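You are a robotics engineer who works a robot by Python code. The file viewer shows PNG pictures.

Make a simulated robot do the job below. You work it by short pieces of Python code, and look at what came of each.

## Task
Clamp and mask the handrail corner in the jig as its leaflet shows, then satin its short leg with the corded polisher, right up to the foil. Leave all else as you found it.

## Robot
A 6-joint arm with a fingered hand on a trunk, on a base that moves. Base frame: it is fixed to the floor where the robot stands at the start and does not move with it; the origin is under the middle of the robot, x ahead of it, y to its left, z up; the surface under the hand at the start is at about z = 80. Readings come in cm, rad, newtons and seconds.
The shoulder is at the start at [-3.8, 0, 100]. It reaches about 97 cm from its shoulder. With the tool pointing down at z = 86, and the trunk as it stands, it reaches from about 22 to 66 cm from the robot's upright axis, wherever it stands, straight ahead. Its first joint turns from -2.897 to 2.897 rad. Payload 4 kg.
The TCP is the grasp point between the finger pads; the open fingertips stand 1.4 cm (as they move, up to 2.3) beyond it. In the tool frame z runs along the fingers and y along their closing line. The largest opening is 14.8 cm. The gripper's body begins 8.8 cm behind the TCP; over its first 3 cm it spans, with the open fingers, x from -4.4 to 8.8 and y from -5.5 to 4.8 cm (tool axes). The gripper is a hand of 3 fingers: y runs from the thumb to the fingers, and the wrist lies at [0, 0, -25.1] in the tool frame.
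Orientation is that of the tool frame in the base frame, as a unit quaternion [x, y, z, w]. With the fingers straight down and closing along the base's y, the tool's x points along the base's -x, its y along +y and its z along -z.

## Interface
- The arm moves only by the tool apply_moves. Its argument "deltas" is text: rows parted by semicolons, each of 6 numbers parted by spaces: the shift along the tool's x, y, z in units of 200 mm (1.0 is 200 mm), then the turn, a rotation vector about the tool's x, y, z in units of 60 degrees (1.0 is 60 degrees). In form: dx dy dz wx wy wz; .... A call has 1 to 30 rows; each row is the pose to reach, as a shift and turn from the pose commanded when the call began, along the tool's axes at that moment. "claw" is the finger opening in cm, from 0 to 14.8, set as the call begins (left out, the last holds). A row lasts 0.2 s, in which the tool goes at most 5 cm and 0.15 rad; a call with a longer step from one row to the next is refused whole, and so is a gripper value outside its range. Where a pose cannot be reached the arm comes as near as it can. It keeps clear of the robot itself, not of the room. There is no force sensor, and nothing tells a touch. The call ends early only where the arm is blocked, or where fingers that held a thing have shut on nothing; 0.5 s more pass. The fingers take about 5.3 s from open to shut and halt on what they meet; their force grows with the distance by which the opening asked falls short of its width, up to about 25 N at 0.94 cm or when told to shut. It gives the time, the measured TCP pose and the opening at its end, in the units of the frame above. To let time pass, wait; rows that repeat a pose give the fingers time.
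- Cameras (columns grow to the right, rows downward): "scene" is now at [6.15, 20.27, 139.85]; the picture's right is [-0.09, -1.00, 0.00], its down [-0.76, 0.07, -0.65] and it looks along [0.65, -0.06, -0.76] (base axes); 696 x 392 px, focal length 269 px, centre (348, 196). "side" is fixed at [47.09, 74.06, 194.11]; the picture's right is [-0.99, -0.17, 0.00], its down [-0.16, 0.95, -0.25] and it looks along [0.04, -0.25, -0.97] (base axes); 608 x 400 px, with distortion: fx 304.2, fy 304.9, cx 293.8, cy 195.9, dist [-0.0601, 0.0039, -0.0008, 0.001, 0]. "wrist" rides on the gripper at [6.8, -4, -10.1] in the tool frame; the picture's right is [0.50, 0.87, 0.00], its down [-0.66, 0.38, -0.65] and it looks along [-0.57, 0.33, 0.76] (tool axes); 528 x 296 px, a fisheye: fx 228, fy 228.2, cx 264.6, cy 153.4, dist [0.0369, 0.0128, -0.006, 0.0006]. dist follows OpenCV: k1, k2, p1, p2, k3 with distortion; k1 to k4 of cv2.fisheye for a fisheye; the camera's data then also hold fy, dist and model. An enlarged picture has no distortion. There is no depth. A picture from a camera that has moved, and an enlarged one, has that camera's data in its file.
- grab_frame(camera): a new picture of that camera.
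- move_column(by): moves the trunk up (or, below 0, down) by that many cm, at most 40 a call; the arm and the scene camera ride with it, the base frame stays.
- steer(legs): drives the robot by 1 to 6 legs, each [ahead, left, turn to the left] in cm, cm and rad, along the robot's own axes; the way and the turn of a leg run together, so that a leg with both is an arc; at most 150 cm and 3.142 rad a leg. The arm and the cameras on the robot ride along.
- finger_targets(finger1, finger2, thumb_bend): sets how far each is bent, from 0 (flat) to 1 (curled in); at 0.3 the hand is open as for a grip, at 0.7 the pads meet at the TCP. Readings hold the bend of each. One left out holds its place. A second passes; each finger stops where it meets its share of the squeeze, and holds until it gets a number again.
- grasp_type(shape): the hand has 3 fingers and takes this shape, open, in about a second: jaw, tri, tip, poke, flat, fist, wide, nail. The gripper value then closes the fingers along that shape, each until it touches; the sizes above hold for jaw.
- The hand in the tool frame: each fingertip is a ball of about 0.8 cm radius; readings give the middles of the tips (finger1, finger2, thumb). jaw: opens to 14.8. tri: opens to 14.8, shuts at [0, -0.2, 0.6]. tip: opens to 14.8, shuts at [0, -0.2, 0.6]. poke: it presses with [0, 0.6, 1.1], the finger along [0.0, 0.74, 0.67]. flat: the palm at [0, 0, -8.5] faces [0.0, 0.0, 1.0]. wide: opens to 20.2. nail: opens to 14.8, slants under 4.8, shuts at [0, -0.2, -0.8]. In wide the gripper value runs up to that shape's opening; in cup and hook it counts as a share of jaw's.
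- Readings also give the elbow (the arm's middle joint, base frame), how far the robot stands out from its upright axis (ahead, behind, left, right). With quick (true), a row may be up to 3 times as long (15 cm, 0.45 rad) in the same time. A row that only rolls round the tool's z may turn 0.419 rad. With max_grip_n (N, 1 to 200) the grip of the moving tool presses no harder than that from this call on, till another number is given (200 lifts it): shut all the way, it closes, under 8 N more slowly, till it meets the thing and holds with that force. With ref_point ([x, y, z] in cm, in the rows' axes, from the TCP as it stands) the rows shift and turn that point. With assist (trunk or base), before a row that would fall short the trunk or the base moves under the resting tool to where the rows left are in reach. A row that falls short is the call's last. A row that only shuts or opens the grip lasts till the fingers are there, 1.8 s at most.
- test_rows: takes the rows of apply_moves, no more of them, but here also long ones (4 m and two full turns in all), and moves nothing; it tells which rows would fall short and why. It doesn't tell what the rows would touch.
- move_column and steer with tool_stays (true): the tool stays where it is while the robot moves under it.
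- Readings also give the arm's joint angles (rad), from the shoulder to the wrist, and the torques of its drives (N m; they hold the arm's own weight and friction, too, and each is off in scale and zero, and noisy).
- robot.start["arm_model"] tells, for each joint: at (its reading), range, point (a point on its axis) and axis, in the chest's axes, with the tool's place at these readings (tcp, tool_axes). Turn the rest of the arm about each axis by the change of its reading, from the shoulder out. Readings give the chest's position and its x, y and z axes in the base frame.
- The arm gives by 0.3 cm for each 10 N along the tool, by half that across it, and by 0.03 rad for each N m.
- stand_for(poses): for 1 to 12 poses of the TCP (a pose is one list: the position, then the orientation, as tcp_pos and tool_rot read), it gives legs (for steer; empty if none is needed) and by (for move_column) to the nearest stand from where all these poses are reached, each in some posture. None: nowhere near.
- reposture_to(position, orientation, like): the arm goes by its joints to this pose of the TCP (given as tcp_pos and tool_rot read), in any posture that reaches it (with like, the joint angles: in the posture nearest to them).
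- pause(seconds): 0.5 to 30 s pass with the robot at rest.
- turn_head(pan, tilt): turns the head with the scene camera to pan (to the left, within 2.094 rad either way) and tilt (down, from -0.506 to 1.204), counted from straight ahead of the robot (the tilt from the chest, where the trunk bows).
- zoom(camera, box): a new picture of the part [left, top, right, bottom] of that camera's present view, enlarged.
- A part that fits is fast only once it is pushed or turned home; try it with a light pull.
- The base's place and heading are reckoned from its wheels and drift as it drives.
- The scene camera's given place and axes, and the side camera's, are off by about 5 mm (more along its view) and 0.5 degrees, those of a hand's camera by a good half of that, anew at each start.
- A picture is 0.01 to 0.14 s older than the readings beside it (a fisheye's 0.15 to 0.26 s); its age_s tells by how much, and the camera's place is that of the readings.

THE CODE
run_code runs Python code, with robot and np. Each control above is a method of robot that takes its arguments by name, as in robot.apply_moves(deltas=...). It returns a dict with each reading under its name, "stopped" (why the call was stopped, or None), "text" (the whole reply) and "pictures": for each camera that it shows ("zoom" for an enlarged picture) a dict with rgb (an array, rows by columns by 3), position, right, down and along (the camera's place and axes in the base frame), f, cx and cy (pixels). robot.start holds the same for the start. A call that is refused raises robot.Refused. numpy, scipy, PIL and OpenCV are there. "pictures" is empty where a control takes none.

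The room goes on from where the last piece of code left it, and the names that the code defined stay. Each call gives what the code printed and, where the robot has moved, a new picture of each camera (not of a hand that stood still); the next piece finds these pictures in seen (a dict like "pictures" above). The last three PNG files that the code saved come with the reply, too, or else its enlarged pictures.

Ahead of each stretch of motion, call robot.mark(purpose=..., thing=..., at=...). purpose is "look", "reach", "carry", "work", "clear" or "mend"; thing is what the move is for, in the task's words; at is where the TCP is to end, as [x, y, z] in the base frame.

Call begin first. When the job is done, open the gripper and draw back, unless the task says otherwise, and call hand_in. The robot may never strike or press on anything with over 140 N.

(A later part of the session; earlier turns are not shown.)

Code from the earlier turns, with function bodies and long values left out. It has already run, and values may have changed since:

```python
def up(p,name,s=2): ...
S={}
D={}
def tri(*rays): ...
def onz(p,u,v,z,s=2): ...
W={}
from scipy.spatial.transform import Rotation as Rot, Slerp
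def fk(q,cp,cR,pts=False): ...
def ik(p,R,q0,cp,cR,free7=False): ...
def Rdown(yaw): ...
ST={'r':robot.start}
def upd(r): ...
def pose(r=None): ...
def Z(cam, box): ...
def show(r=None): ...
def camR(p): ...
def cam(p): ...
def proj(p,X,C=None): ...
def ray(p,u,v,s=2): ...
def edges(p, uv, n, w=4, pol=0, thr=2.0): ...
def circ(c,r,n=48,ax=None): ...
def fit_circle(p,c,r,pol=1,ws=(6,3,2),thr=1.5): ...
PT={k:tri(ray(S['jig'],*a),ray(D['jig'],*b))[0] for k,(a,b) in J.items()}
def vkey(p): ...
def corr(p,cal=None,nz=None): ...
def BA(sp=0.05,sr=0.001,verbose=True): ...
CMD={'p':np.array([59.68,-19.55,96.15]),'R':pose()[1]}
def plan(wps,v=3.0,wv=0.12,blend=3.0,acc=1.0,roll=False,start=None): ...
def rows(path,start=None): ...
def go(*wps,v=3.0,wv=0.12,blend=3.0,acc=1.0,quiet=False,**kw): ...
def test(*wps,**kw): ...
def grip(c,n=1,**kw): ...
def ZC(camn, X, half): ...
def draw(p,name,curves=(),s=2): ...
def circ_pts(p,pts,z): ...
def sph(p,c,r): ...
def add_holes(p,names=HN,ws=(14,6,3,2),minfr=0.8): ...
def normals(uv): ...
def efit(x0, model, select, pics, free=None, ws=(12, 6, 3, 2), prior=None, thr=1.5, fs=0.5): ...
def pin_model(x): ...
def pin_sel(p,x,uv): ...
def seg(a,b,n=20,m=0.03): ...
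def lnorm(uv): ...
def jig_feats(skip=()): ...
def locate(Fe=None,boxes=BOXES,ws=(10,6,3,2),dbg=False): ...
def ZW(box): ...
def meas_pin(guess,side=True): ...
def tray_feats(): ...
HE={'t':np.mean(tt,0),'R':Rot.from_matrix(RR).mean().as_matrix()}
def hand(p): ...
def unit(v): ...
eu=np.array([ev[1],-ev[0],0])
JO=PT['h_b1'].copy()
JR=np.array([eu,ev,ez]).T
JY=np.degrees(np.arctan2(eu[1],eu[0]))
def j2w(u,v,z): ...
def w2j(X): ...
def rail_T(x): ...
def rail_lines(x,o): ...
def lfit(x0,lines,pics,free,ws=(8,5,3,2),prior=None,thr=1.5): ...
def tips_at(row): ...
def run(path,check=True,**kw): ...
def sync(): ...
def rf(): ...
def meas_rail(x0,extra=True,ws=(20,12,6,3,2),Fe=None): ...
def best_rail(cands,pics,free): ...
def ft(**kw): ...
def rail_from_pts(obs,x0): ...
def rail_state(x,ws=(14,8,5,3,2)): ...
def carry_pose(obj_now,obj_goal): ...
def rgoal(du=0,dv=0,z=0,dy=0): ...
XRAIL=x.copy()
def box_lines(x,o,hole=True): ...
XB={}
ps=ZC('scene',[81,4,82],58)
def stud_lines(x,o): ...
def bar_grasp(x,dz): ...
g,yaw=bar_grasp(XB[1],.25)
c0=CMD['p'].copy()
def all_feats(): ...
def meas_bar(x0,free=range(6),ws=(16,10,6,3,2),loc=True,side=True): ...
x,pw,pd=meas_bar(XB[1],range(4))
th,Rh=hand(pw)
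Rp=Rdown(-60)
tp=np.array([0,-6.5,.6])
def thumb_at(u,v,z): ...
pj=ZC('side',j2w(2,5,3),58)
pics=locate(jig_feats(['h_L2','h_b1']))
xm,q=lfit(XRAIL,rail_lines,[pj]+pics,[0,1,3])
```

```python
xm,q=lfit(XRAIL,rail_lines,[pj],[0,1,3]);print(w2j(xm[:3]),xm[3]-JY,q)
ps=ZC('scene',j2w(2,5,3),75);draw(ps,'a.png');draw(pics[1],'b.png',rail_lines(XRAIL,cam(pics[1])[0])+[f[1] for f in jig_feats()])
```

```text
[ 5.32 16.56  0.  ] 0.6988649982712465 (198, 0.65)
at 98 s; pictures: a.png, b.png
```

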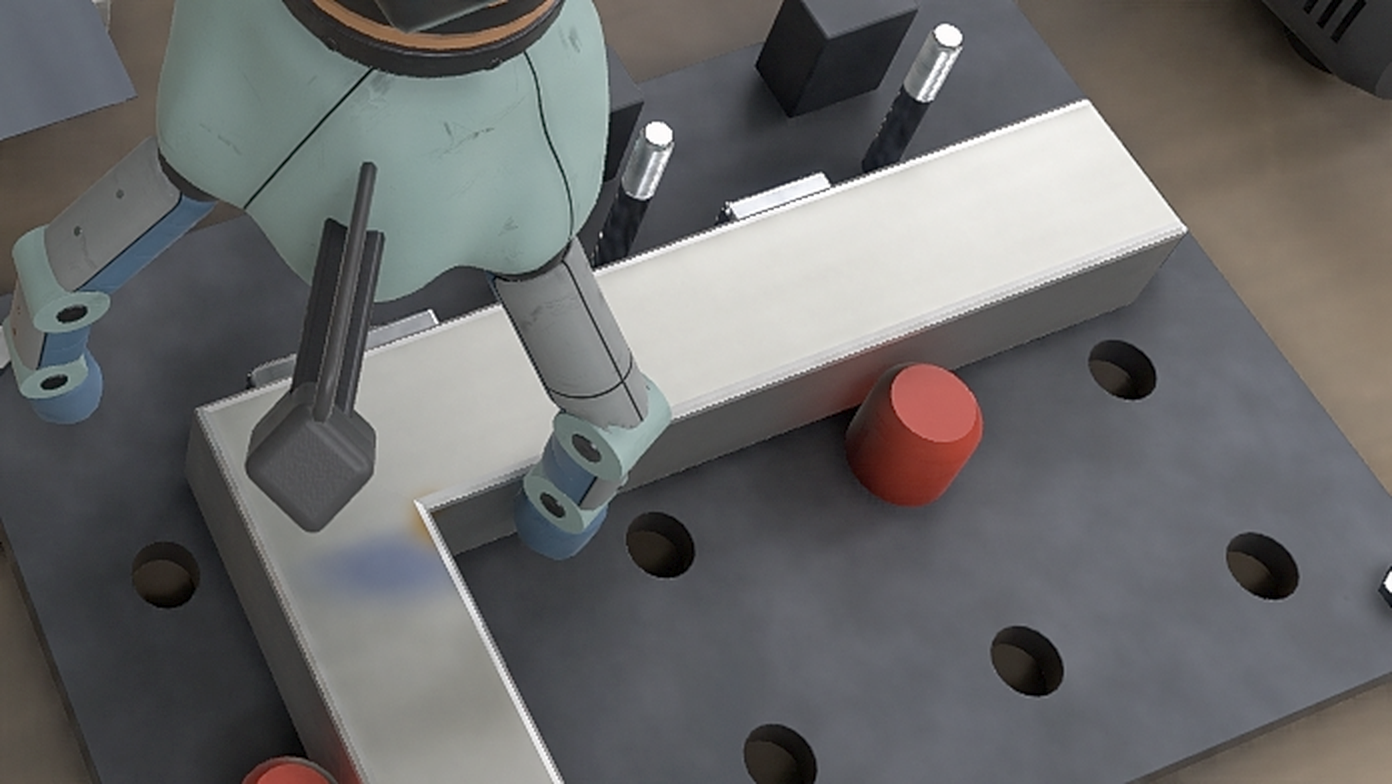

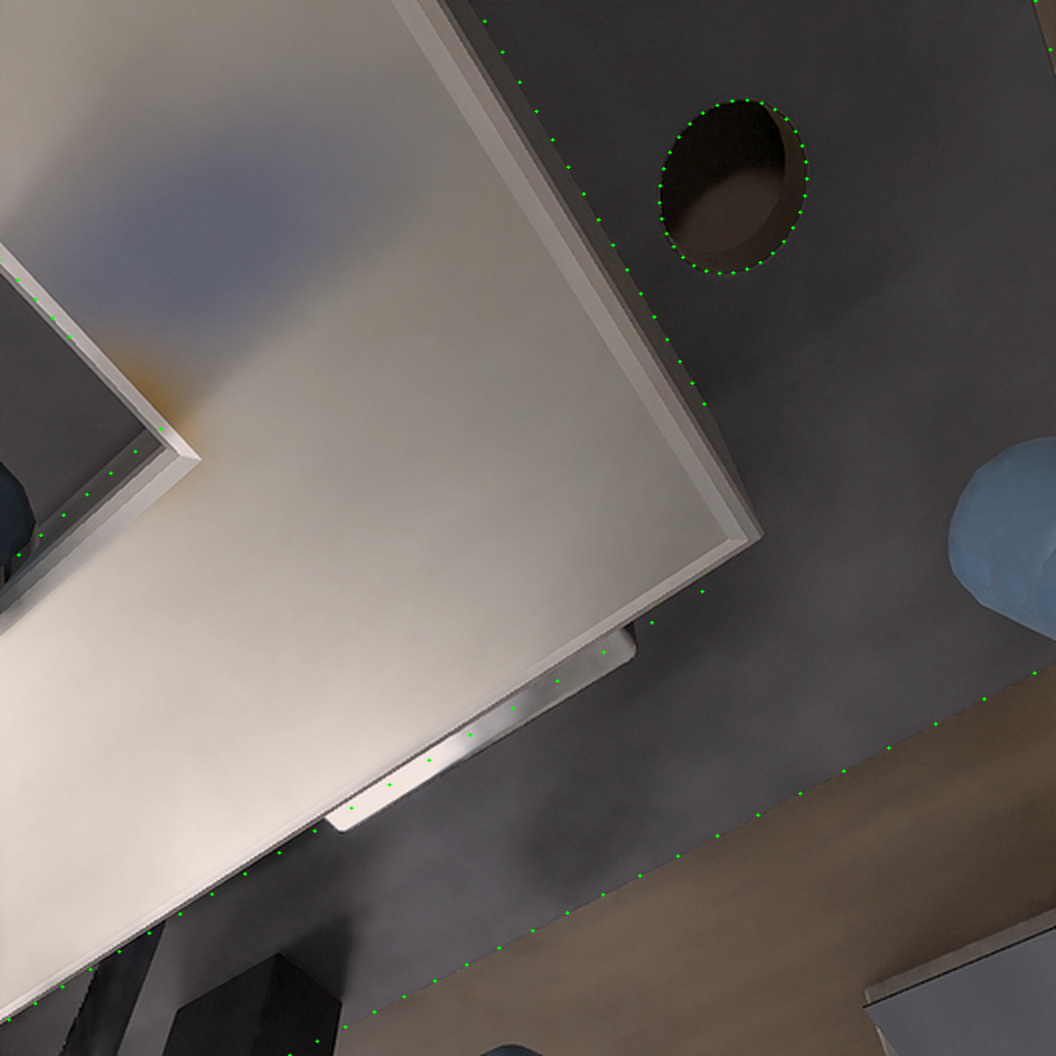

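```python
go((thumb_at(1.35,9.5,2.8),Rp),v=.4,acc=.3)
pj=ZC('side',j2w(2,5,3),58);pics=locate(jig_feats(['h_L2','h_b1']))
xm,q=lfit(XRAIL,rail_lines,pics,[0,1,3],ws=(14,8,5,3,2));print(w2j(xm[:3]),xm[3]-JY,q)
xm2,q=lfit(XRAIL,rail_lines,[pj]+pics,range(6),ws=(14,8,5,3,2));print(w2j(xm2[:3]),xm2[3]-JY,xm2[4:6]*57,q)
draw(pics[1],'b.png',rail_lines(XRAIL,cam(pics[1])[0])+[f[1] for f in jig_feats()],s=1)
```

```text
t 99.2 tcp [48.13  6.23 84.68] yaw -60.26 zax [-0.0017, 0.001, -1.0] w 11.51 stopped None
  q [-0.115, 0.017, 0.0, 2.32, -0.037, 0.613, -0.374] tau [0.85, -12.32, -0.61, -8.14, -0.38, -1.33, -0.17] 
  bend [0.4, 0.39, 0.39] tips [[5.59, 3.24, 0.65], [-5.58, 3.23, 0.6], [-0.02, -6.77, 0.55]] chest [10.88, 2.39, 100.73]
  meas-cmd [-0.32  0.03  0.03] [0.001, 0.0017, -0.0045]
locate [0.1318, -0.0938, -0.1578, -0.0017, -0.0001, 0.0002] 272 0.92 [0.023, 0.016, 0.014]
[ 5.34 16.48  0.  ] -0.04776641049277153 (141, 0.65)
[ 5.33 16.49 -0.02] 0.02788170214094432 [0.43 0.28] (346, 0.71)
at 99 s; pictures: scene, wrist, side, b.png
```

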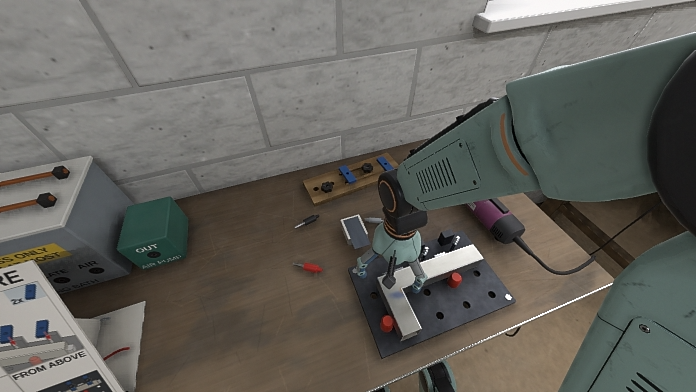

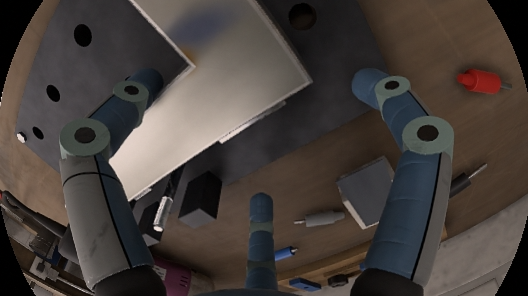

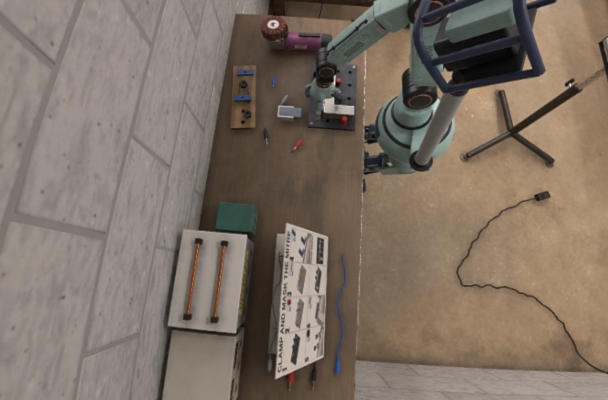

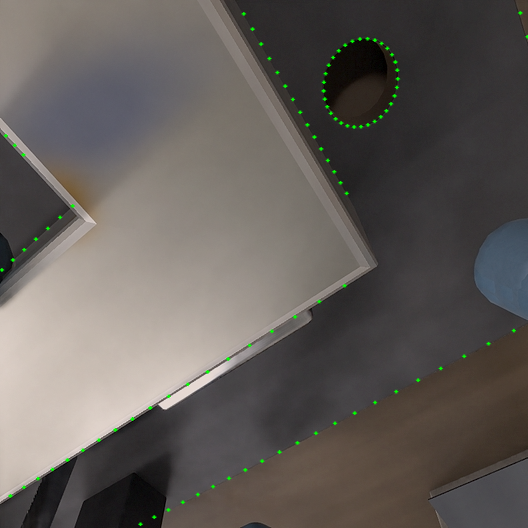

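```python
robot.mark(purpose="clear", thing="handrail corner", at=thumb_at(-.3,9.5,8).tolist())
go((thumb_at(-.3,9.5,2.8),Rp),(thumb_at(-.3,9.5,8),Rp),v=2,acc=.7,blend=.6,quiet=True)
robot.mark(purpose="reach", thing="first clamp bar", at=g.tolist())
go((g+[0,0,6],yaw),(g+[0,0,2.2],yaw),v=3,blend=3,claw=4.2)
x,pw,pd=meas_bar(XB[1],range(4));th,Rh=hand(pw);print(th-bar_grasp(x,.25)[0])
draw(pw,'a.png',box_lines(x,cam(pw)[0]),s=1)
pj=ZC('side',j2w(2,5,3),58);xm,q=lfit(XRAIL,rail_lines,[pj],[0,1,3]);print(w2j(xm[:3]),xm[3]-JY,q);draw(pj,'b.png',rail_lines(XRAIL,cam(pj)[0]),s=1)
```

```text
t 104.3 tcp [78.46  7.65 85.83] yaw -76.68 zax [-0.0041, -0.0019, -1.0] w 4.2 stopped None
  q [-0.084, 0.691, 0.0, 1.08, -0.019, 1.178, -0.143] tau [-0.56, -24.8, -0.32, -7.12, 0.07, -0.07, 0.17] 
  bend [0.59, 0.59, 0.58] tips [[2.46, 1.37, 0.52], [-2.53, 1.36, 0.54], [0.0, -2.87, 0.57]] chest [11.05, 2.54, 100.64]
  meas-cmd [ 0.03 -0.04 -0.03] [-0.0019, 0.0041, 0.0051]
locate [0.1058, -0.0031, -0.0798, -0.0002, 0.0013, -0.0019] 187 0.95 [0.036, 0.048, 0.039]
bar [80.581, 8.15, 83.317, 13.246, 0.0, 0.0] (294, 0.72)
[0.   0.07 2.16]
[ 5.33 16.48  0.  ] 0.1369430034469996 (229, 0.9)
at 104 s; pictures: scene, wrist, side, a.png, b.png
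```

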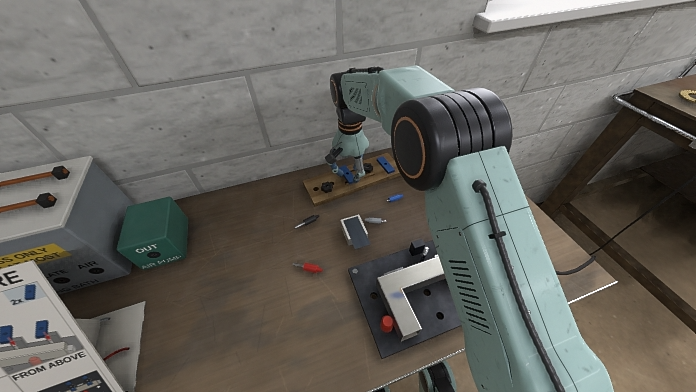

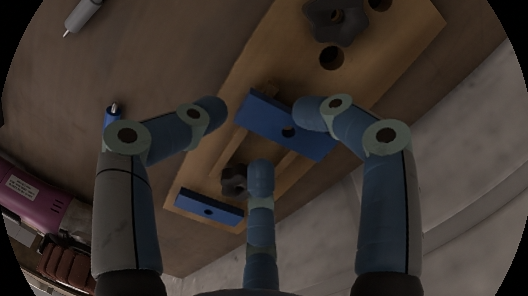

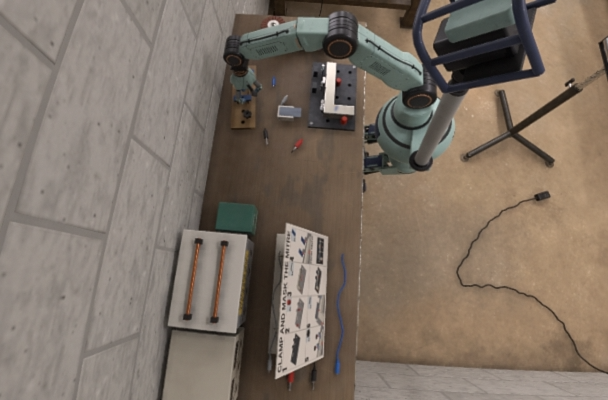

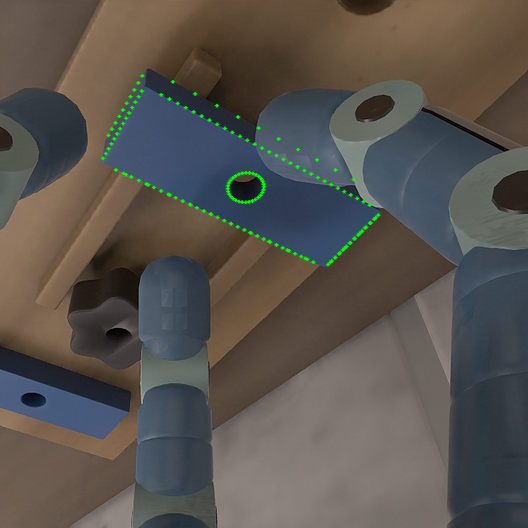

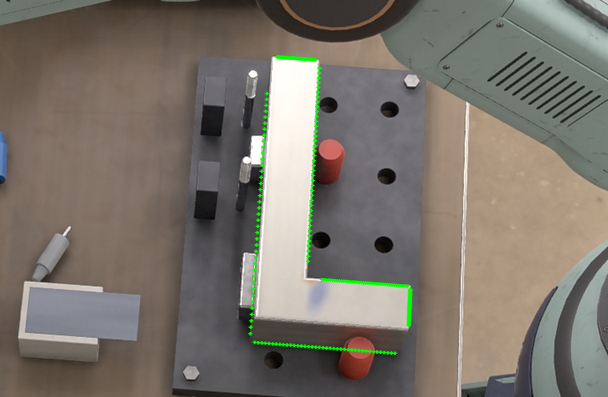

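```python
go((CMD['p']+[0,-.06,-2.2],None),v=1,acc=.5,quiet=True)
x,pw,pd=meas_bar(x,range(4));th,Rh=hand(pw);d=th-bar_grasp(x,.25)[0];print(d)
assert np.abs(d).max()<.3
grip(1.6,1,max_grip_n=10)
def tips_in(x,pw):
    t,R=rail_T(x);th,Rh=hand(pw);print('tips in part',((th+np.array(ST['r']['fingertips'])@Rh.T-t)@R).round(2).tolist())
x,pw,pd=meas_bar(x);tips_in(x,pw);draw(pw,'a.png',box_lines(x,cam(pw)[0]))
```

```text
locate [0.1234, -0.1417, -0.0128, -0.0004, 0.0001, -0.0005] 167 0.99 [0.029, 0.045, 0.037]
bar [80.586, 8.146, 83.308, 13.135, 0.0, 0.0] (298, 0.8)
[-0.02 -0.02 -0.  ]
t 106.6 tcp [78.45  7.62 83.58] yaw -77.09 zax [-0.0028, -0.0003, -1.0] w 2.63 stopped None
  q [-0.082, 0.714, 0.0, 1.105, -0.019, 1.131, -0.136] tau [0.36, -25.63, -0.43, -7.14, 0.04, -0.07, 0.11] 
  bend [0.64, 0.64, 0.63] tips [[1.77, 0.91, 0.46], [-1.78, 0.97, 0.48], [0.04, -1.75, 0.42]] chest [11.05, 2.55, 100.64]
locate [0.1111, -0.2676, 0.1766, -0.0041, -0.0013, -0.0007] 139 0.96 [0.03, 0.06, 0.046]
bar [80.526, 8.271, 83.94, 11.005, -0.151, 0.06] (240, 0.48)
tips in part [[-1.3, 1.49, -0.51], [-1.1, -2.02, -1.03], [-3.89, -0.31, -0.88]]
at 107 s; pictures: scene, wrist, side, a.png
```

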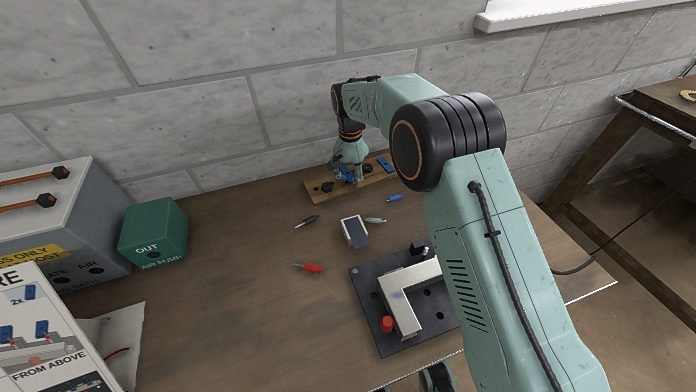

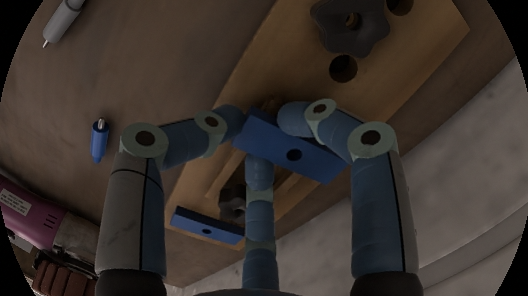

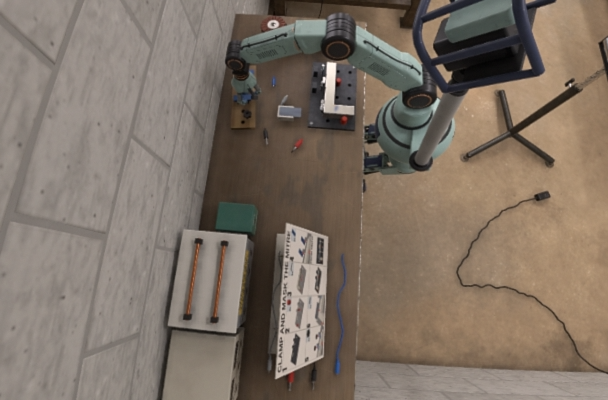

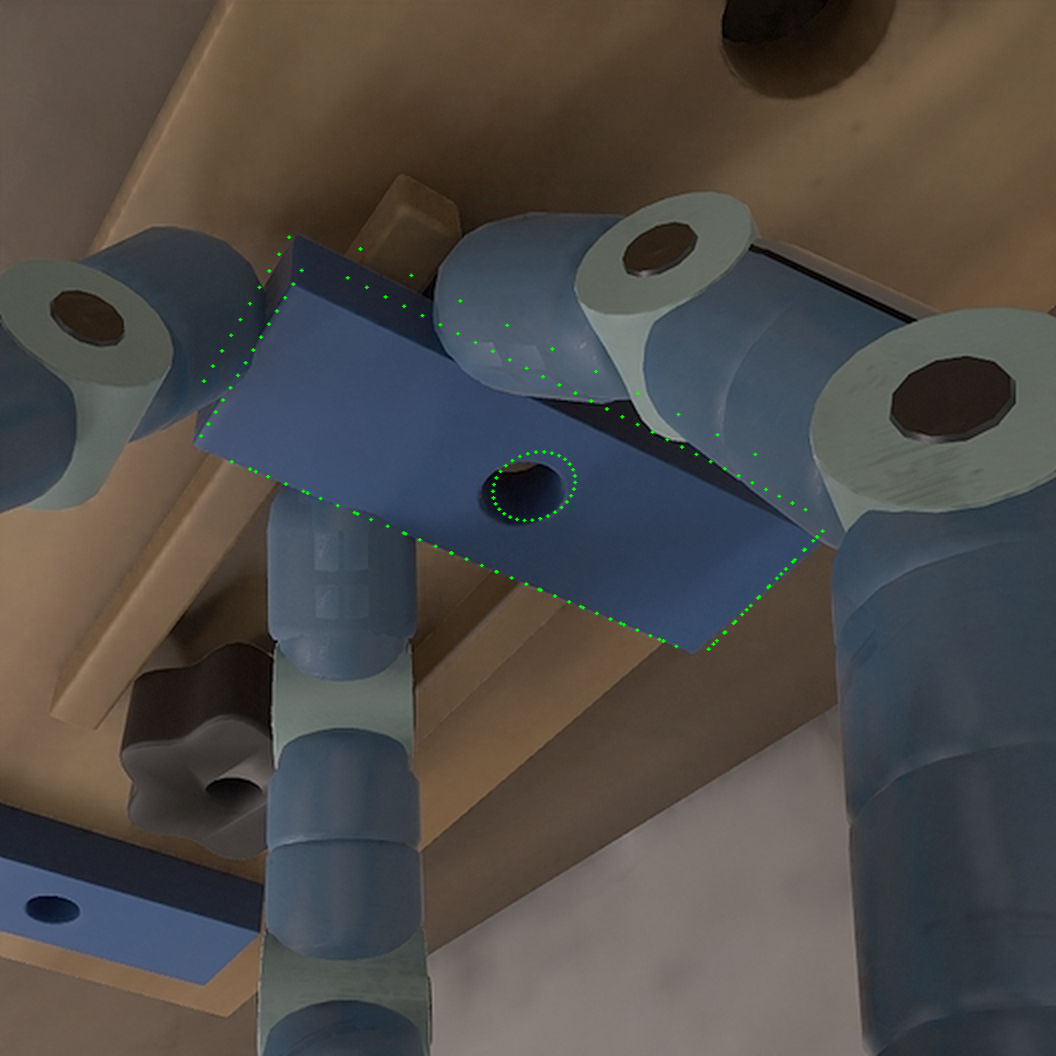

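```python
rng=np.random.default_rng(0)
def multi(x0,lines,pics,free,sig,n=8,ws=(14,8,4,2),prior=None,good=.85):
    best=None
    for k in range(n):
        c=np.array(x0,float)
        if k: c[:len(sig)]+=rng.normal(size=len(sig))*sig*np.isin(np.arange(len(sig)),list(free))
        try: x,q=lfit(c,lines,pics,free,ws=ws if k else ws[1:],prior=prior)
        except Exception: continue
        if best is None or q[0]*q[1]>best[1][0]*best[1][1]: best=(x,q)
    return best
x1=rail_from_pts([(pw,[-3.6,1.2,0],(292,282)),(pw,[-3.6,-1.2,0],(194,443)),(pw,[3.6,-1.2,0],(694,654)),(pw,[3.6,1.2,0],(824,543)),(pw,[0,0,0],(523,493)),(pw,[-3.6,1.2,-1],(294,234))],x)
x,q=multi(x1,box_lines,[pw,pd],range(6),[.1,.1,.1,1,.02,.02]);print(x1,x,q);tips_in(x,pw)
draw(pw,'a.png',box_lines(x,cam(pw)[0]),s=1);draw(pd,'b.png',box_lines(x,cam(pd)[0]))
```

```text
[-0.2  0.4 -0.2  0.2  0.   0.3  0.5 -0.9 -1.5  0.5  1.3 -0.5]
[80.72  7.92 83.62 13.21  0.01 -0.    7.2   2.4   0.98  0.47] [80.68  7.97 83.7  12.8   0.    0.02  7.2   2.4   0.98  0.47] (248, 0.6)
tips in part [[-1.37, 1.77, -0.44], [-1.3, -1.78, -0.43], [-4.02, 0.03, -0.43]]
at 107 s; pictures: a.png, b.png
```

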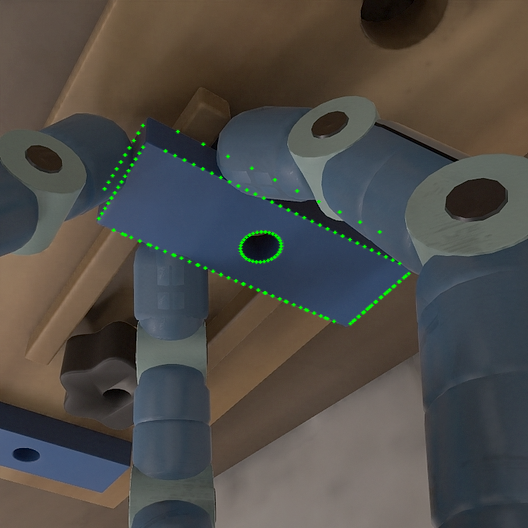

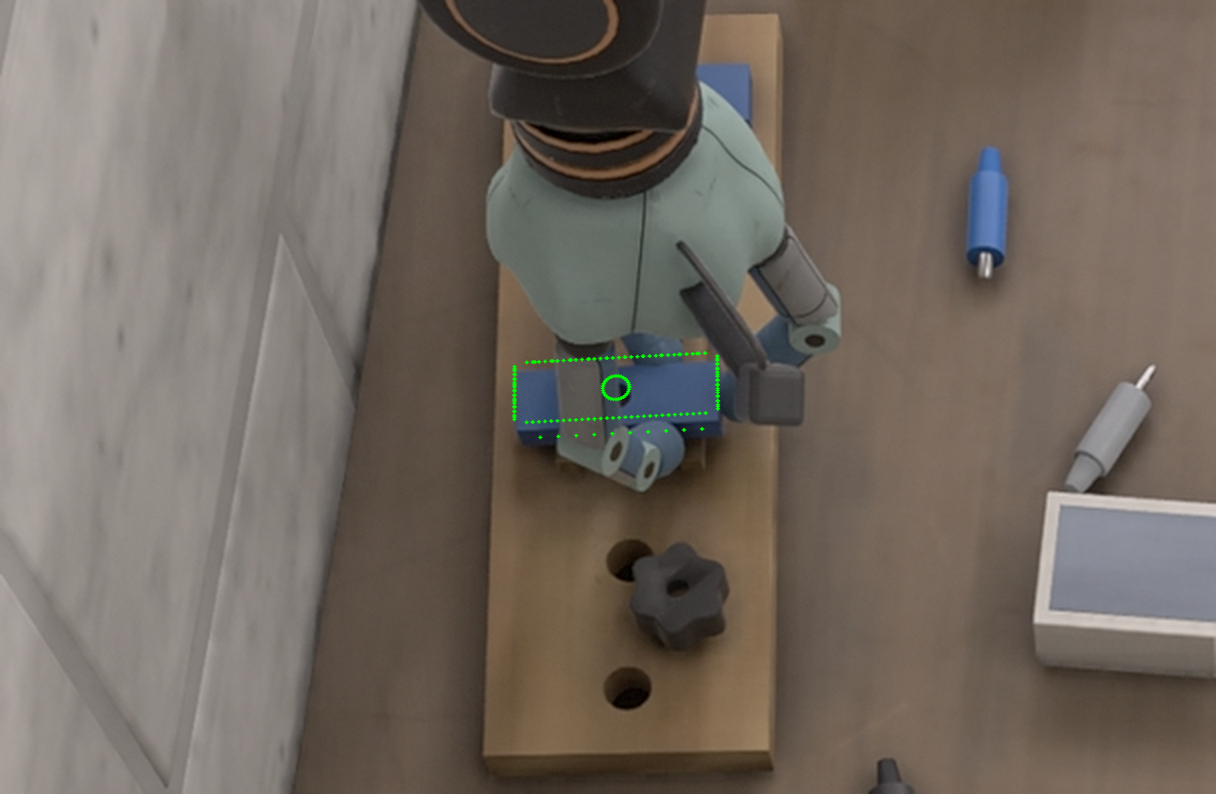

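```python
def inhand(x,pw): t,R=rail_T(x);th,Rh=hand(pw);return Rh.T@(t-th),Rh.T@R
def hand_for(ih,goal): R=goal[1]@ih[1].T;return goal[0]-R@ih[0],R
def xfrom(t,R,rest):
    yaw=np.degrees(np.arctan2(R[1,0]-R[0,1],R[0,0]+R[1,1]));w=Rot.from_matrix(Rot.from_euler('z',-yaw,degrees=True).as_matrix()@R).as_rotvec();return np.r_[t,yaw,w[:2],rest]
def stud_feats(ns=(1,2)): return [('c',circ(PT['stud%d'%n],.3,32),0) for n in ns]
def jr_feats(): return jig_feats(['h_L2','h_b1'])+[('l',X,0) for X in rail_lines(XRAIL,CMD['p']+CMD['R']@HE['t'])]
def held_bar(ih):
    locate(jr_feats());pw=ZW([215,90,355,230]);th,Rh=hand(pw);x0=xfrom(th+Rh@ih[0],Rh@ih[1],XB[1][6:]);pd=ZC('side',x0[:3],50)
    x,q=multi(x0,box_lines,[pw,pd],range(6),[.08,.08,.08,.5,.01,.01],n=4);print('bar',np.round(w2j(x[:3]),3).tolist(),round(x[3]-JY,2),np.round(x[4:6],3).tolist(),q);return x,pw,pd
XRAIL[:2]=j2w(5.33,16.485,0)[:2];XRAIL[3]=JY+.05
ih=inhand(x1,pw)
robot.mark(purpose="carry", thing="first clamp bar", at=hand_for(ih,(j2w(6.91,4,5),JR))[0].tolist())
go((CMD['p']+[0,0,6],None),hand_for(ih,(j2w(9,4,10.5),JR)),hand_for(ih,(j2w(6.91,4,9.5),JR)),hand_for(ih,(j2w(6.91,4,7.9),JR)),v=2.8,blend=3)
x,pw,pd=held_bar(ih);draw(pw,'a.png',box_lines(x,cam(pw)[0])+[circ(PT['stud1'],.3,12),circ(PT['stud2'],.3,12)]);draw(pd,'b.png',box_lines(x,cam(pd)[0]))
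```

```text
t 110.7 tcp [46.51 -1.97 89.31] yaw -85.22 zax [-0.0095, -0.0103, -0.9999] w 2.59 stopped None
  q [0.15, -0.117, 0.0, 2.314, 0.028, 0.756, -0.251] tau [1.09, -8.78, -0.38, -6.07, 0.05, -0.06, 0.08] 
  bend [0.64, 0.64, 0.64] tips [[1.73, 0.98, 0.48], [-1.63, 0.99, 0.55], [0.02, -1.67, 0.38]] chest [11.04, 2.55, 100.64]
  meas-cmd [-0.05  0.19  0.01] [0.0013, 0.0057, -0.0034]
locate [0.0807, -0.1629, -0.0937, -0.0003, 0.0003, -0.001] 543 0.98 [0.031, 0.021, 0.011]
bar [7.023, 4.107, 7.869] -1.15 [0.01, 0.096] (253, 0.71)
at 111 s; pictures: scene, wrist, side, a.png, b.png
```

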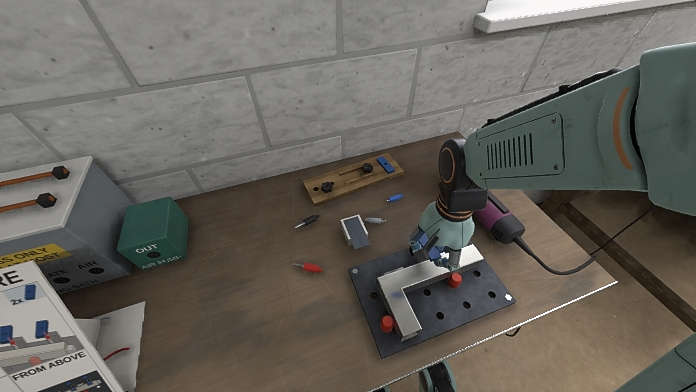

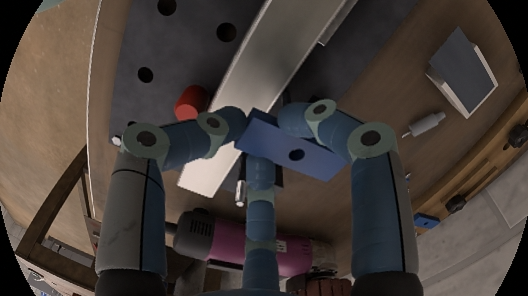

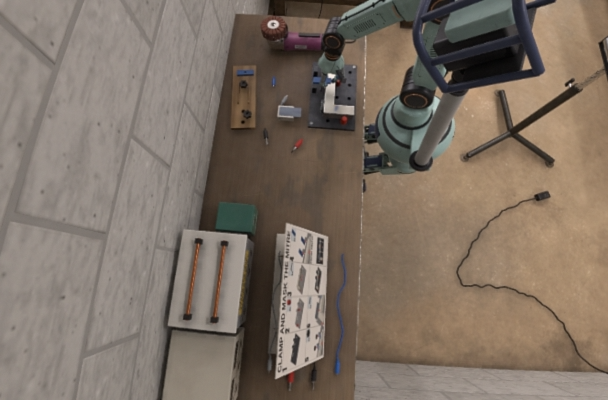

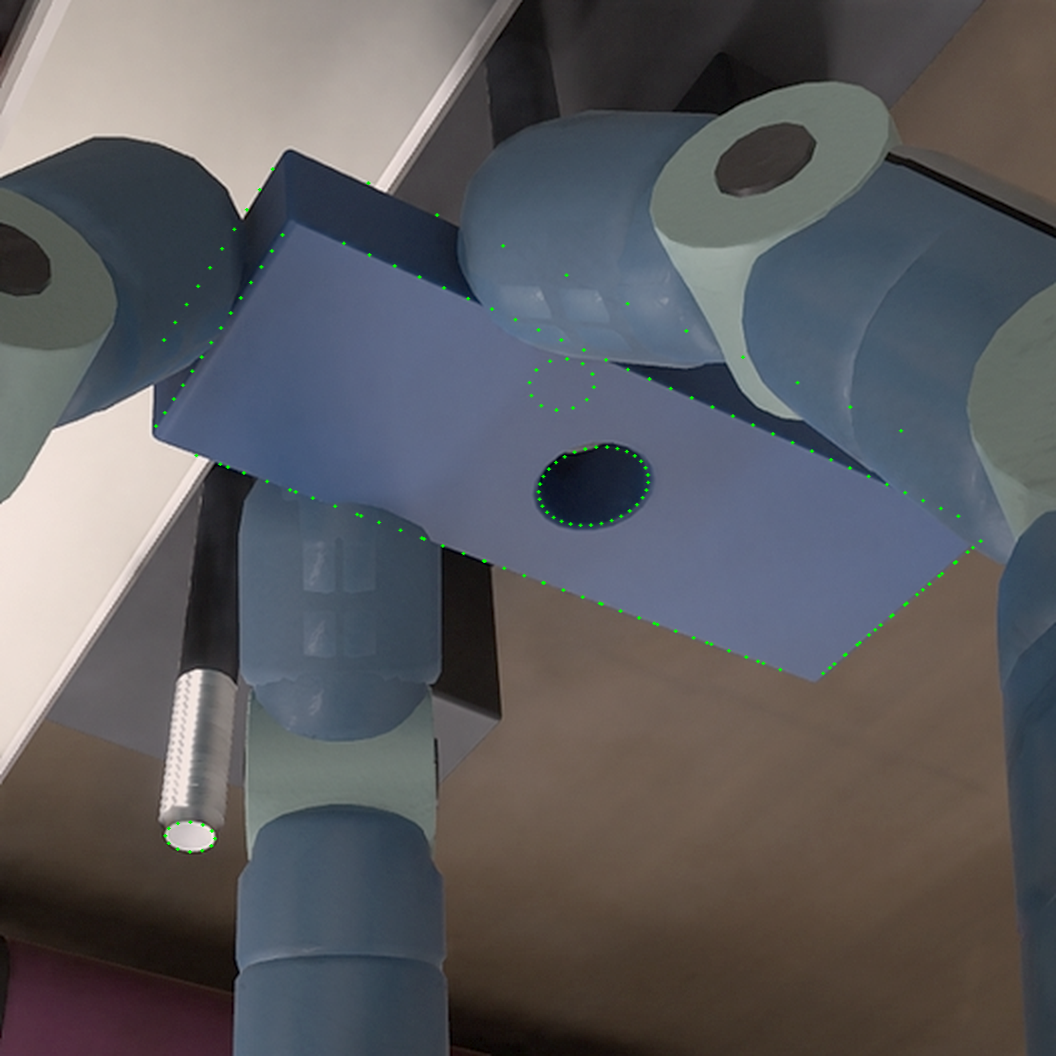

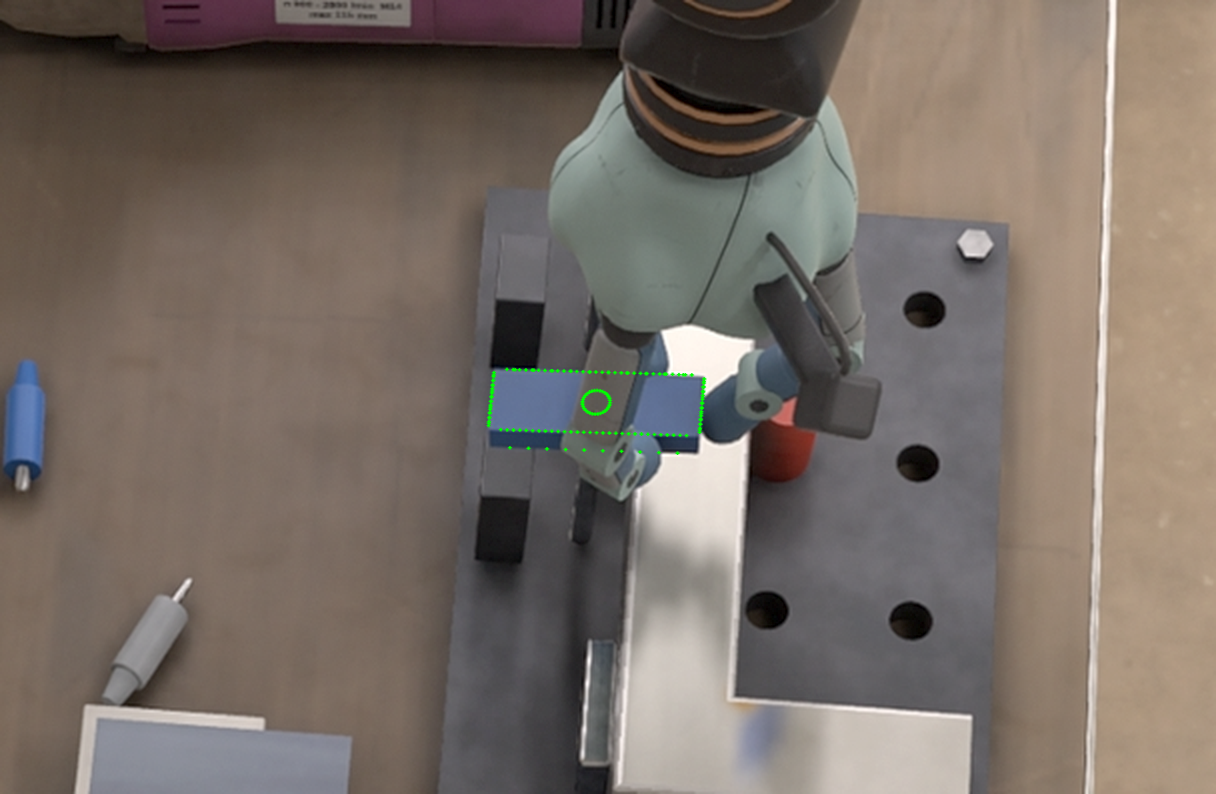

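```python
XB[1][9]=XB[2][9]=.49;XB[1][8]=XB[2][8]=1.0
ih=inhand(x,pw);now=rail_T(x)
go(carry_pose(now,(j2w(6.91,4,7.65),JR)),v=.6,wv=.05,acc=.4,quiet=True)
x,pw,pd=held_bar(ih);ih=inhand(x,pw);now=rail_T(x)
assert np.abs(w2j(x[:3])[:2]-[6.91,4]).max()<.25
go(carry_pose(now,(j2w(6.91,4,7.5),JR)),carry_pose(now,(j2w(6.91,4,6.6),JR)),v=.4,wv=.05,acc=.3,blend=.1)
x,pw,pd=held_bar(ih);draw(pw,'a.png',box_lines(x,cam(pw)[0])+[circ(PT['stud1'],.3,12),circ(PT['stud2'],.3,12)]);tips_in(x,pw)
```

```text
locate [0.0842, -0.1372, 0.1663, 0.003, 0.0078, 0.0002] 510 0.98 [0.03, 0.02, 0.011]
bar [7.003, 3.91, 7.488] 0.57 [-0.024, -0.012] (260, 0.79)
t 113.0 tcp [46.38 -2.15 88.01] yaw -84.65 zax [0.0802, 0.008, -0.9967] w 2.53 stopped None
  q [0.182, -0.138, 0.0, 2.396, 0.101, 0.614, -0.351] tau [0.53, -9.0, -0.34, -5.95, 0.1, -0.18, 0.13] 
  bend [0.64, 0.64, 0.64] tips [[1.73, 0.98, 0.48], [-1.63, 0.99, 0.55], [0.05, -1.78, 0.57]] chest [11.06, 2.54, 100.64]
  meas-cmd [0.02 0.07 0.02] [-0.0008, -0.0023, -0.0021]
locate [0.0841, -0.1465, 0.156, -0.0006, -0.0004, -0.0002] 461 0.99 [0.029, 0.02, 0.011]
bar [6.9, 4.036, 6.898] -0.46 [0.018, -0.006] (265, 0.53)
tips in part [[-1.44, 1.68, -0.49], [-1.39, -1.68, -0.5], [-4.17, -0.03, -0.76]]
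at 113 s; pictures: scene, wrist, side, a.png
```

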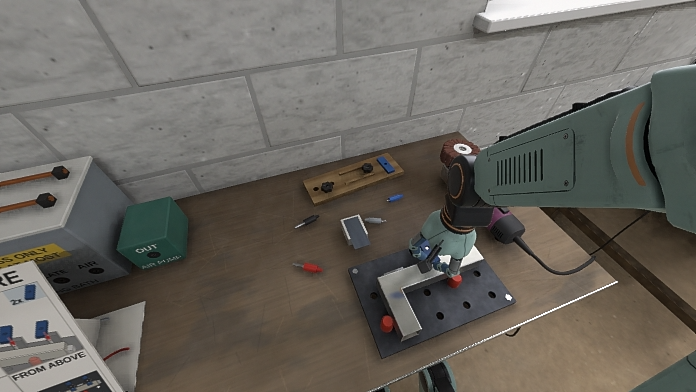

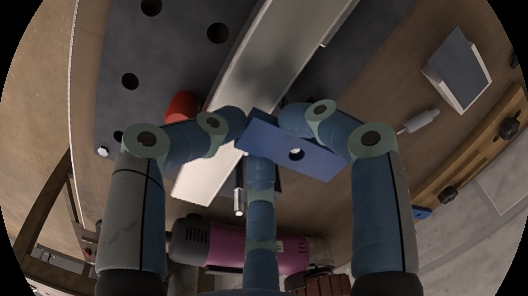

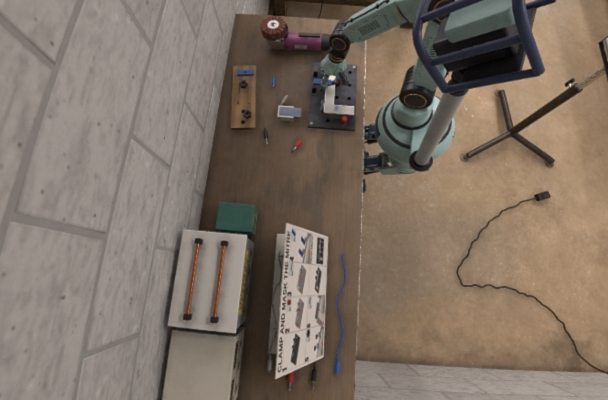

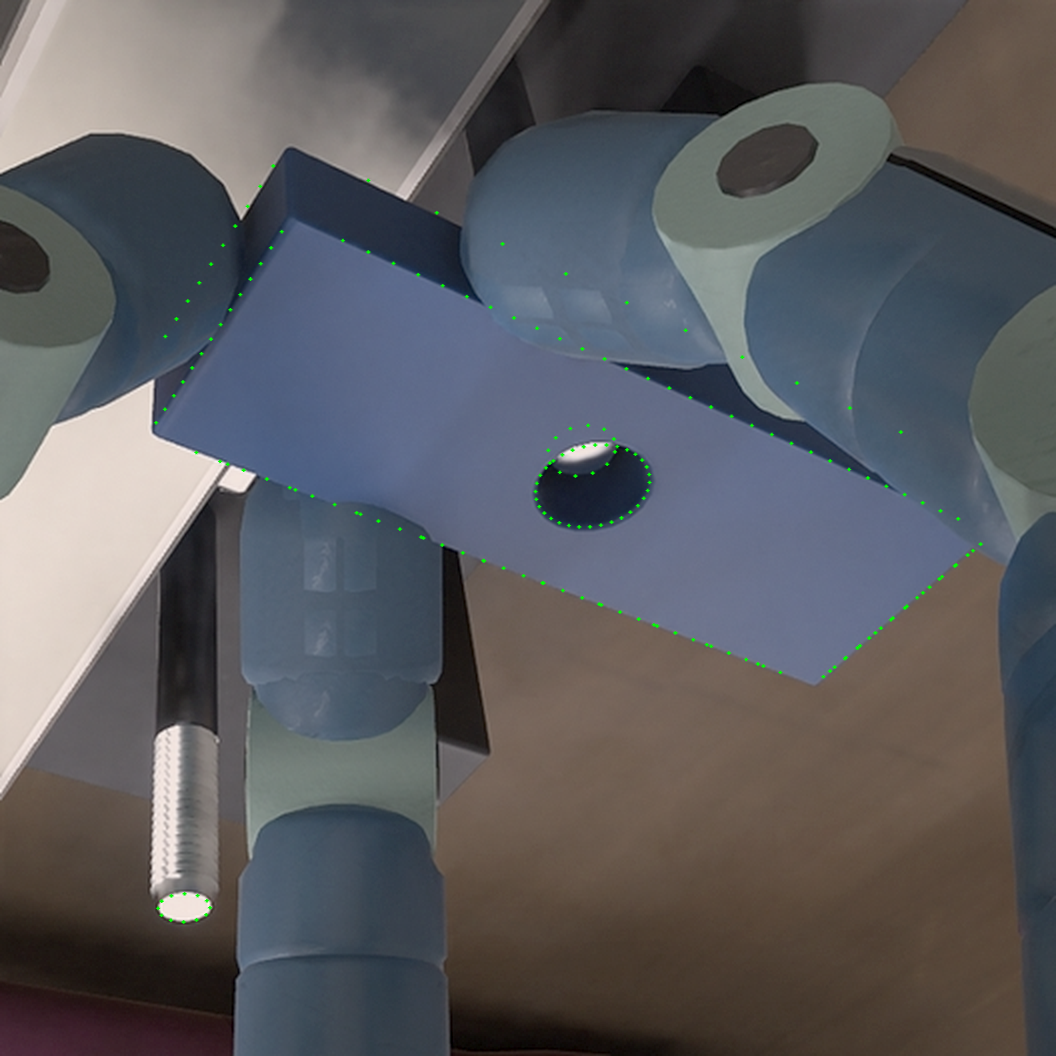

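```python
ih=inhand(x,pw);now=rail_T(x)
go(carry_pose(now,(j2w(6.91,4,5.7),JR)),carry_pose(now,(j2w(6.93,4,5.2),JR@Rot.from_rotvec([0,.075,0]).as_matrix())),v=.5,wv=.04,acc=.3,blend=.2)
x,pw,pd=held_bar(ih);tips_in(x,pw)
assert w2j(x[:3])[2]<5.45
robot.mark(purpose="clear", thing="first clamp bar", at=(CMD['p']+[0,0,6]).tolist())
grip(4.2)
g,yaw=bar_grasp(XB[2],.3)
robot.mark(purpose="reach", thing="second clamp bar", at=g.tolist())
go((CMD['p']+[0,0,6],None),(g+[0,0,7],yaw),(g+[0,0,2.2],yaw),v=3,blend=2.5)
x,pw,pd=meas_bar(XB[2],range(4));th,Rh=hand(pw);print(th-bar_grasp(x,.36)[0])
draw(pw,'a.png',box_lines(x,cam(pw)[0]),s=1)
pj=ZC('side',j2w(5,3,3),50);xb,q=lfit(np.r_[j2w(6.91,4,5),JY,0,0,XB[1][6:]],box_lines,[pj],[0,1,3]);print(w2j(xb[:3]),xb[3]-JY,q);draw(pj,'b.png',rail_lines(XRAIL,cam(pj)[0]))
```

```text
t 114.4 tcp [46.38 -2.3  86.64] yaw -84.00 zax [-0.0019, -0.0171, -0.9999] w 2.56 stopped None
  q [0.15, -0.065, 0.0, 2.353, 0.023, 0.658, -0.267] tau [0.96, -8.53, -0.47, -4.67, -0.11, 0.21, 0.12] 
  bend [0.64, 0.64, 0.64] tips [[1.73, 0.98, 0.48], [-1.63, 0.99, 0.55], [0.05, -1.78, 0.57]] chest [11.04, 2.56, 100.65]
  meas-cmd [-0.01 -0.02  0.14] [-0.0019, 0.0005, -0.0]
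locate [0.1936, -0.1105, -0.1837, 0.0008, -0.0062, 0.0006] 446 0.95 [0.026, 0.018, 0.01]
bar [6.928, 3.993, 5.169] 0.03 [0.006, 0.069] (245, 0.75)
tips in part [[-1.43, 1.69, -0.5], [-1.39, -1.67, -0.5], [-4.16, -0.02, -0.75]]
t 115.7 tcp [46.42 -2.29 86.59] yaw -84.00 zax [-0.0006, -0.0156, -0.9999] w 4.6 stopped None
  q [0.15, -0.063, 0.0, 2.353, 0.024, 0.656, -0.269] tau [0.96, -7.89, -0.51, -4.4, -0.15, 0.02, 0.16] 
  bend [0.6, 0.59, 0.57] tips [[2.24, 1.23, 0.55], [-2.5, 1.46, 0.48], [-0.02, -3.07, 0.65]] chest [11.03, 2.55, 100.64]
t 119.7 tcp [80.36 -5.12 85.05] yaw -78.14 zax [0.0018, -0.0041, -1.0] w 4.4 stopped None
  q [0.12, 0.773, 0.0, 0.944, 0.019, 1.225, -0.33] tau [1.5, -25.93, -0.33, -6.95, 0.06, -0.04, 0.11] 
  bend [0.58, 0.59, 0.58] tips [[2.56, 1.5, 0.51], [-2.47, 1.54, 0.59], [0.05, -2.88, 0.62]] chest [11.05, 2.55, 100.64]
  meas-cmd [ 0.02  0.05 -0.04] [-0.0041, -0.0019, -0.0028]
locate [0.081, -0.1206, 0.0031, -0.0004, 0.001, -0.0002] 147 0.99 [0.034, 0.061, 0.042]
bar [82.511, -4.771, 82.481, 12.183, 0.0, 0.0] (299, 0.84)
[0.03 0.05 2.11]
[6.82 3.96 5.  ] -0.2104707718939789 (159, 0.86)
at 120 s; pictures: scene, wrist, side, a.png, b.png
```

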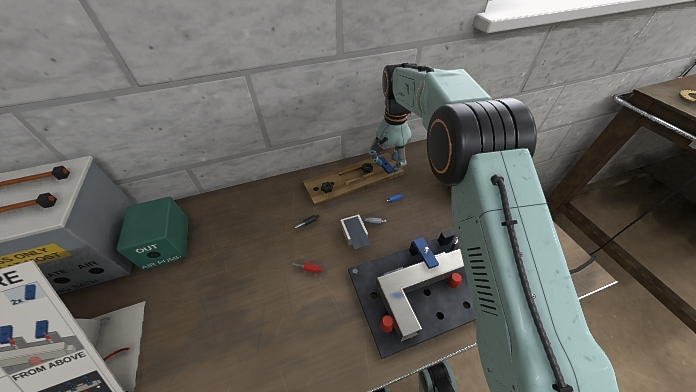

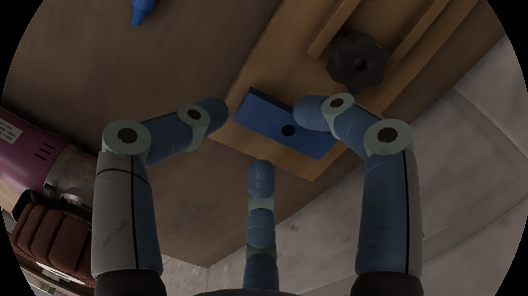

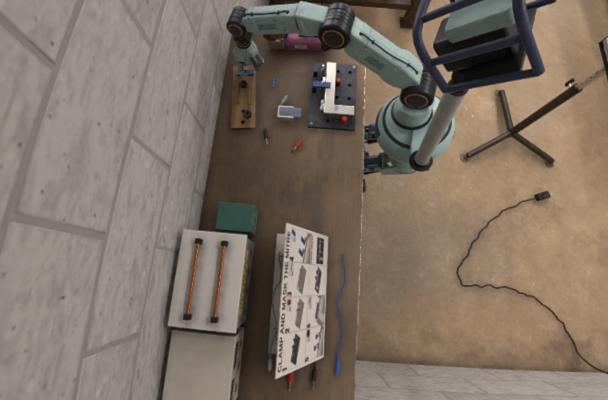

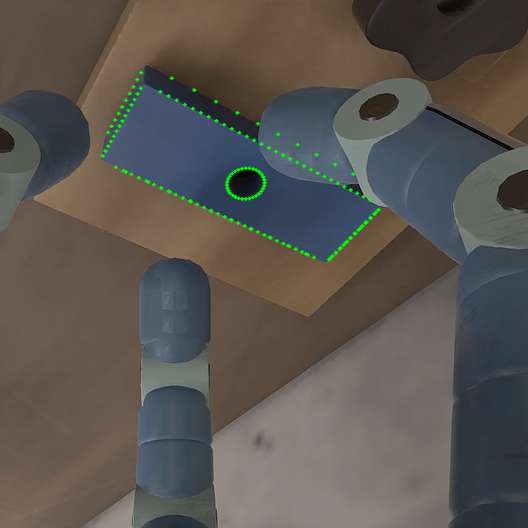

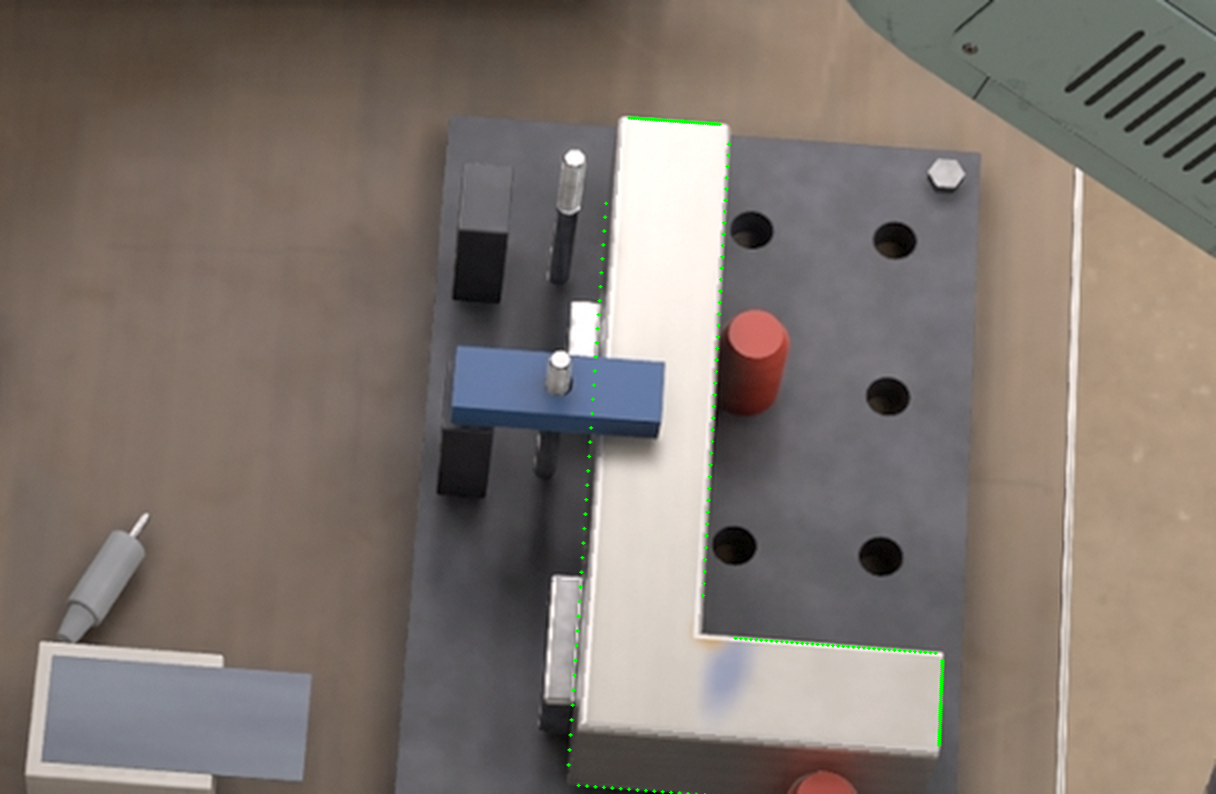

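```python
W['knob2A']=ZW([310,15,405,110]);W['polB']=ZW([0,125,130,290])
go((CMD['p']+[0.1,-.03,-2.16],None),v=1,acc=.5)
x,pw,pd=meas_bar(x,range(4));th,Rh=hand(pw);d=th-bar_grasp(x,.33)[0];print(d)
assert np.abs(d).max()<.3
x2=x.copy();C=cam(pw)
grip(1.6,1,max_grip_n=10)
pw=ZW([215,90,355,230]);pw['C']=C
x,q=multi(x2+np.r_[0,0,.15,np.zeros(7)],box_lines,[pw],range(6),[.1,.1,.1,1,.02,.02]);print(x,q);tips_in(x,pw);draw(pw,'a.png',box_lines(x,cam(pw)[0]))
```

```text
t 121.0 tcp [80.37 -4.99 83.16] yaw -78.14 zax [0.0031, -0.0025, -1.0] w 4.41 stopped None
  q [0.12, 0.794, 0.0, 0.963, 0.023, 1.185, -0.33] tau [2.38, -24.15, -0.37, -6.03, -0.04, 0.02, 0.03] 
  bend [0.59, 0.59, 0.58] tips [[2.45, 1.48, 0.48], [-2.47, 1.54, 0.59], [0.05, -2.88, 0.62]] chest [11.03, 2.56, 100.64]
  meas-cmd [-0.07  0.21  0.23] [-0.0025, -0.0031, -0.0028]
locate [0.2171, -0.0371, -0.0929, -0.0002, 0.0007, 0.0011] 124 0.98 [0.028, 0.058, 0.038]
bar [82.517, -4.781, 82.486, 12.154, 0.0, 0.0] (305, 0.93)
[0.16 0.06 0.09]
t 122.4 tcp [80.16 -5.23 83.02] yaw -77.98 zax [-0.0013, -0.0016, -1.0] w 2.48 stopped None
  q [0.122, 0.798, 0.0, 0.956, 0.024, 1.196, -0.337] tau [1.2, -23.44, -0.52, -7.04, 0.05, -0.73, 0.0] 
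  bend [0.64, 0.64, 0.64] tips [[1.79, 0.86, 0.53], [-1.68, 1.01, 0.54], [-0.01, -1.89, 0.59]] chest [11.0, 2.55, 100.64]
[82.71 -4.66 82.53 12.23  0.01 -0.    7.2   2.4   1.    0.49] (128, 0.9)
tips in part [[-1.32, 1.73, -0.18], [-1.2, -1.74, -0.14], [-4.09, -0.05, -0.21]]
at 122 s; pictures: scene, wrist, side, a.png
```

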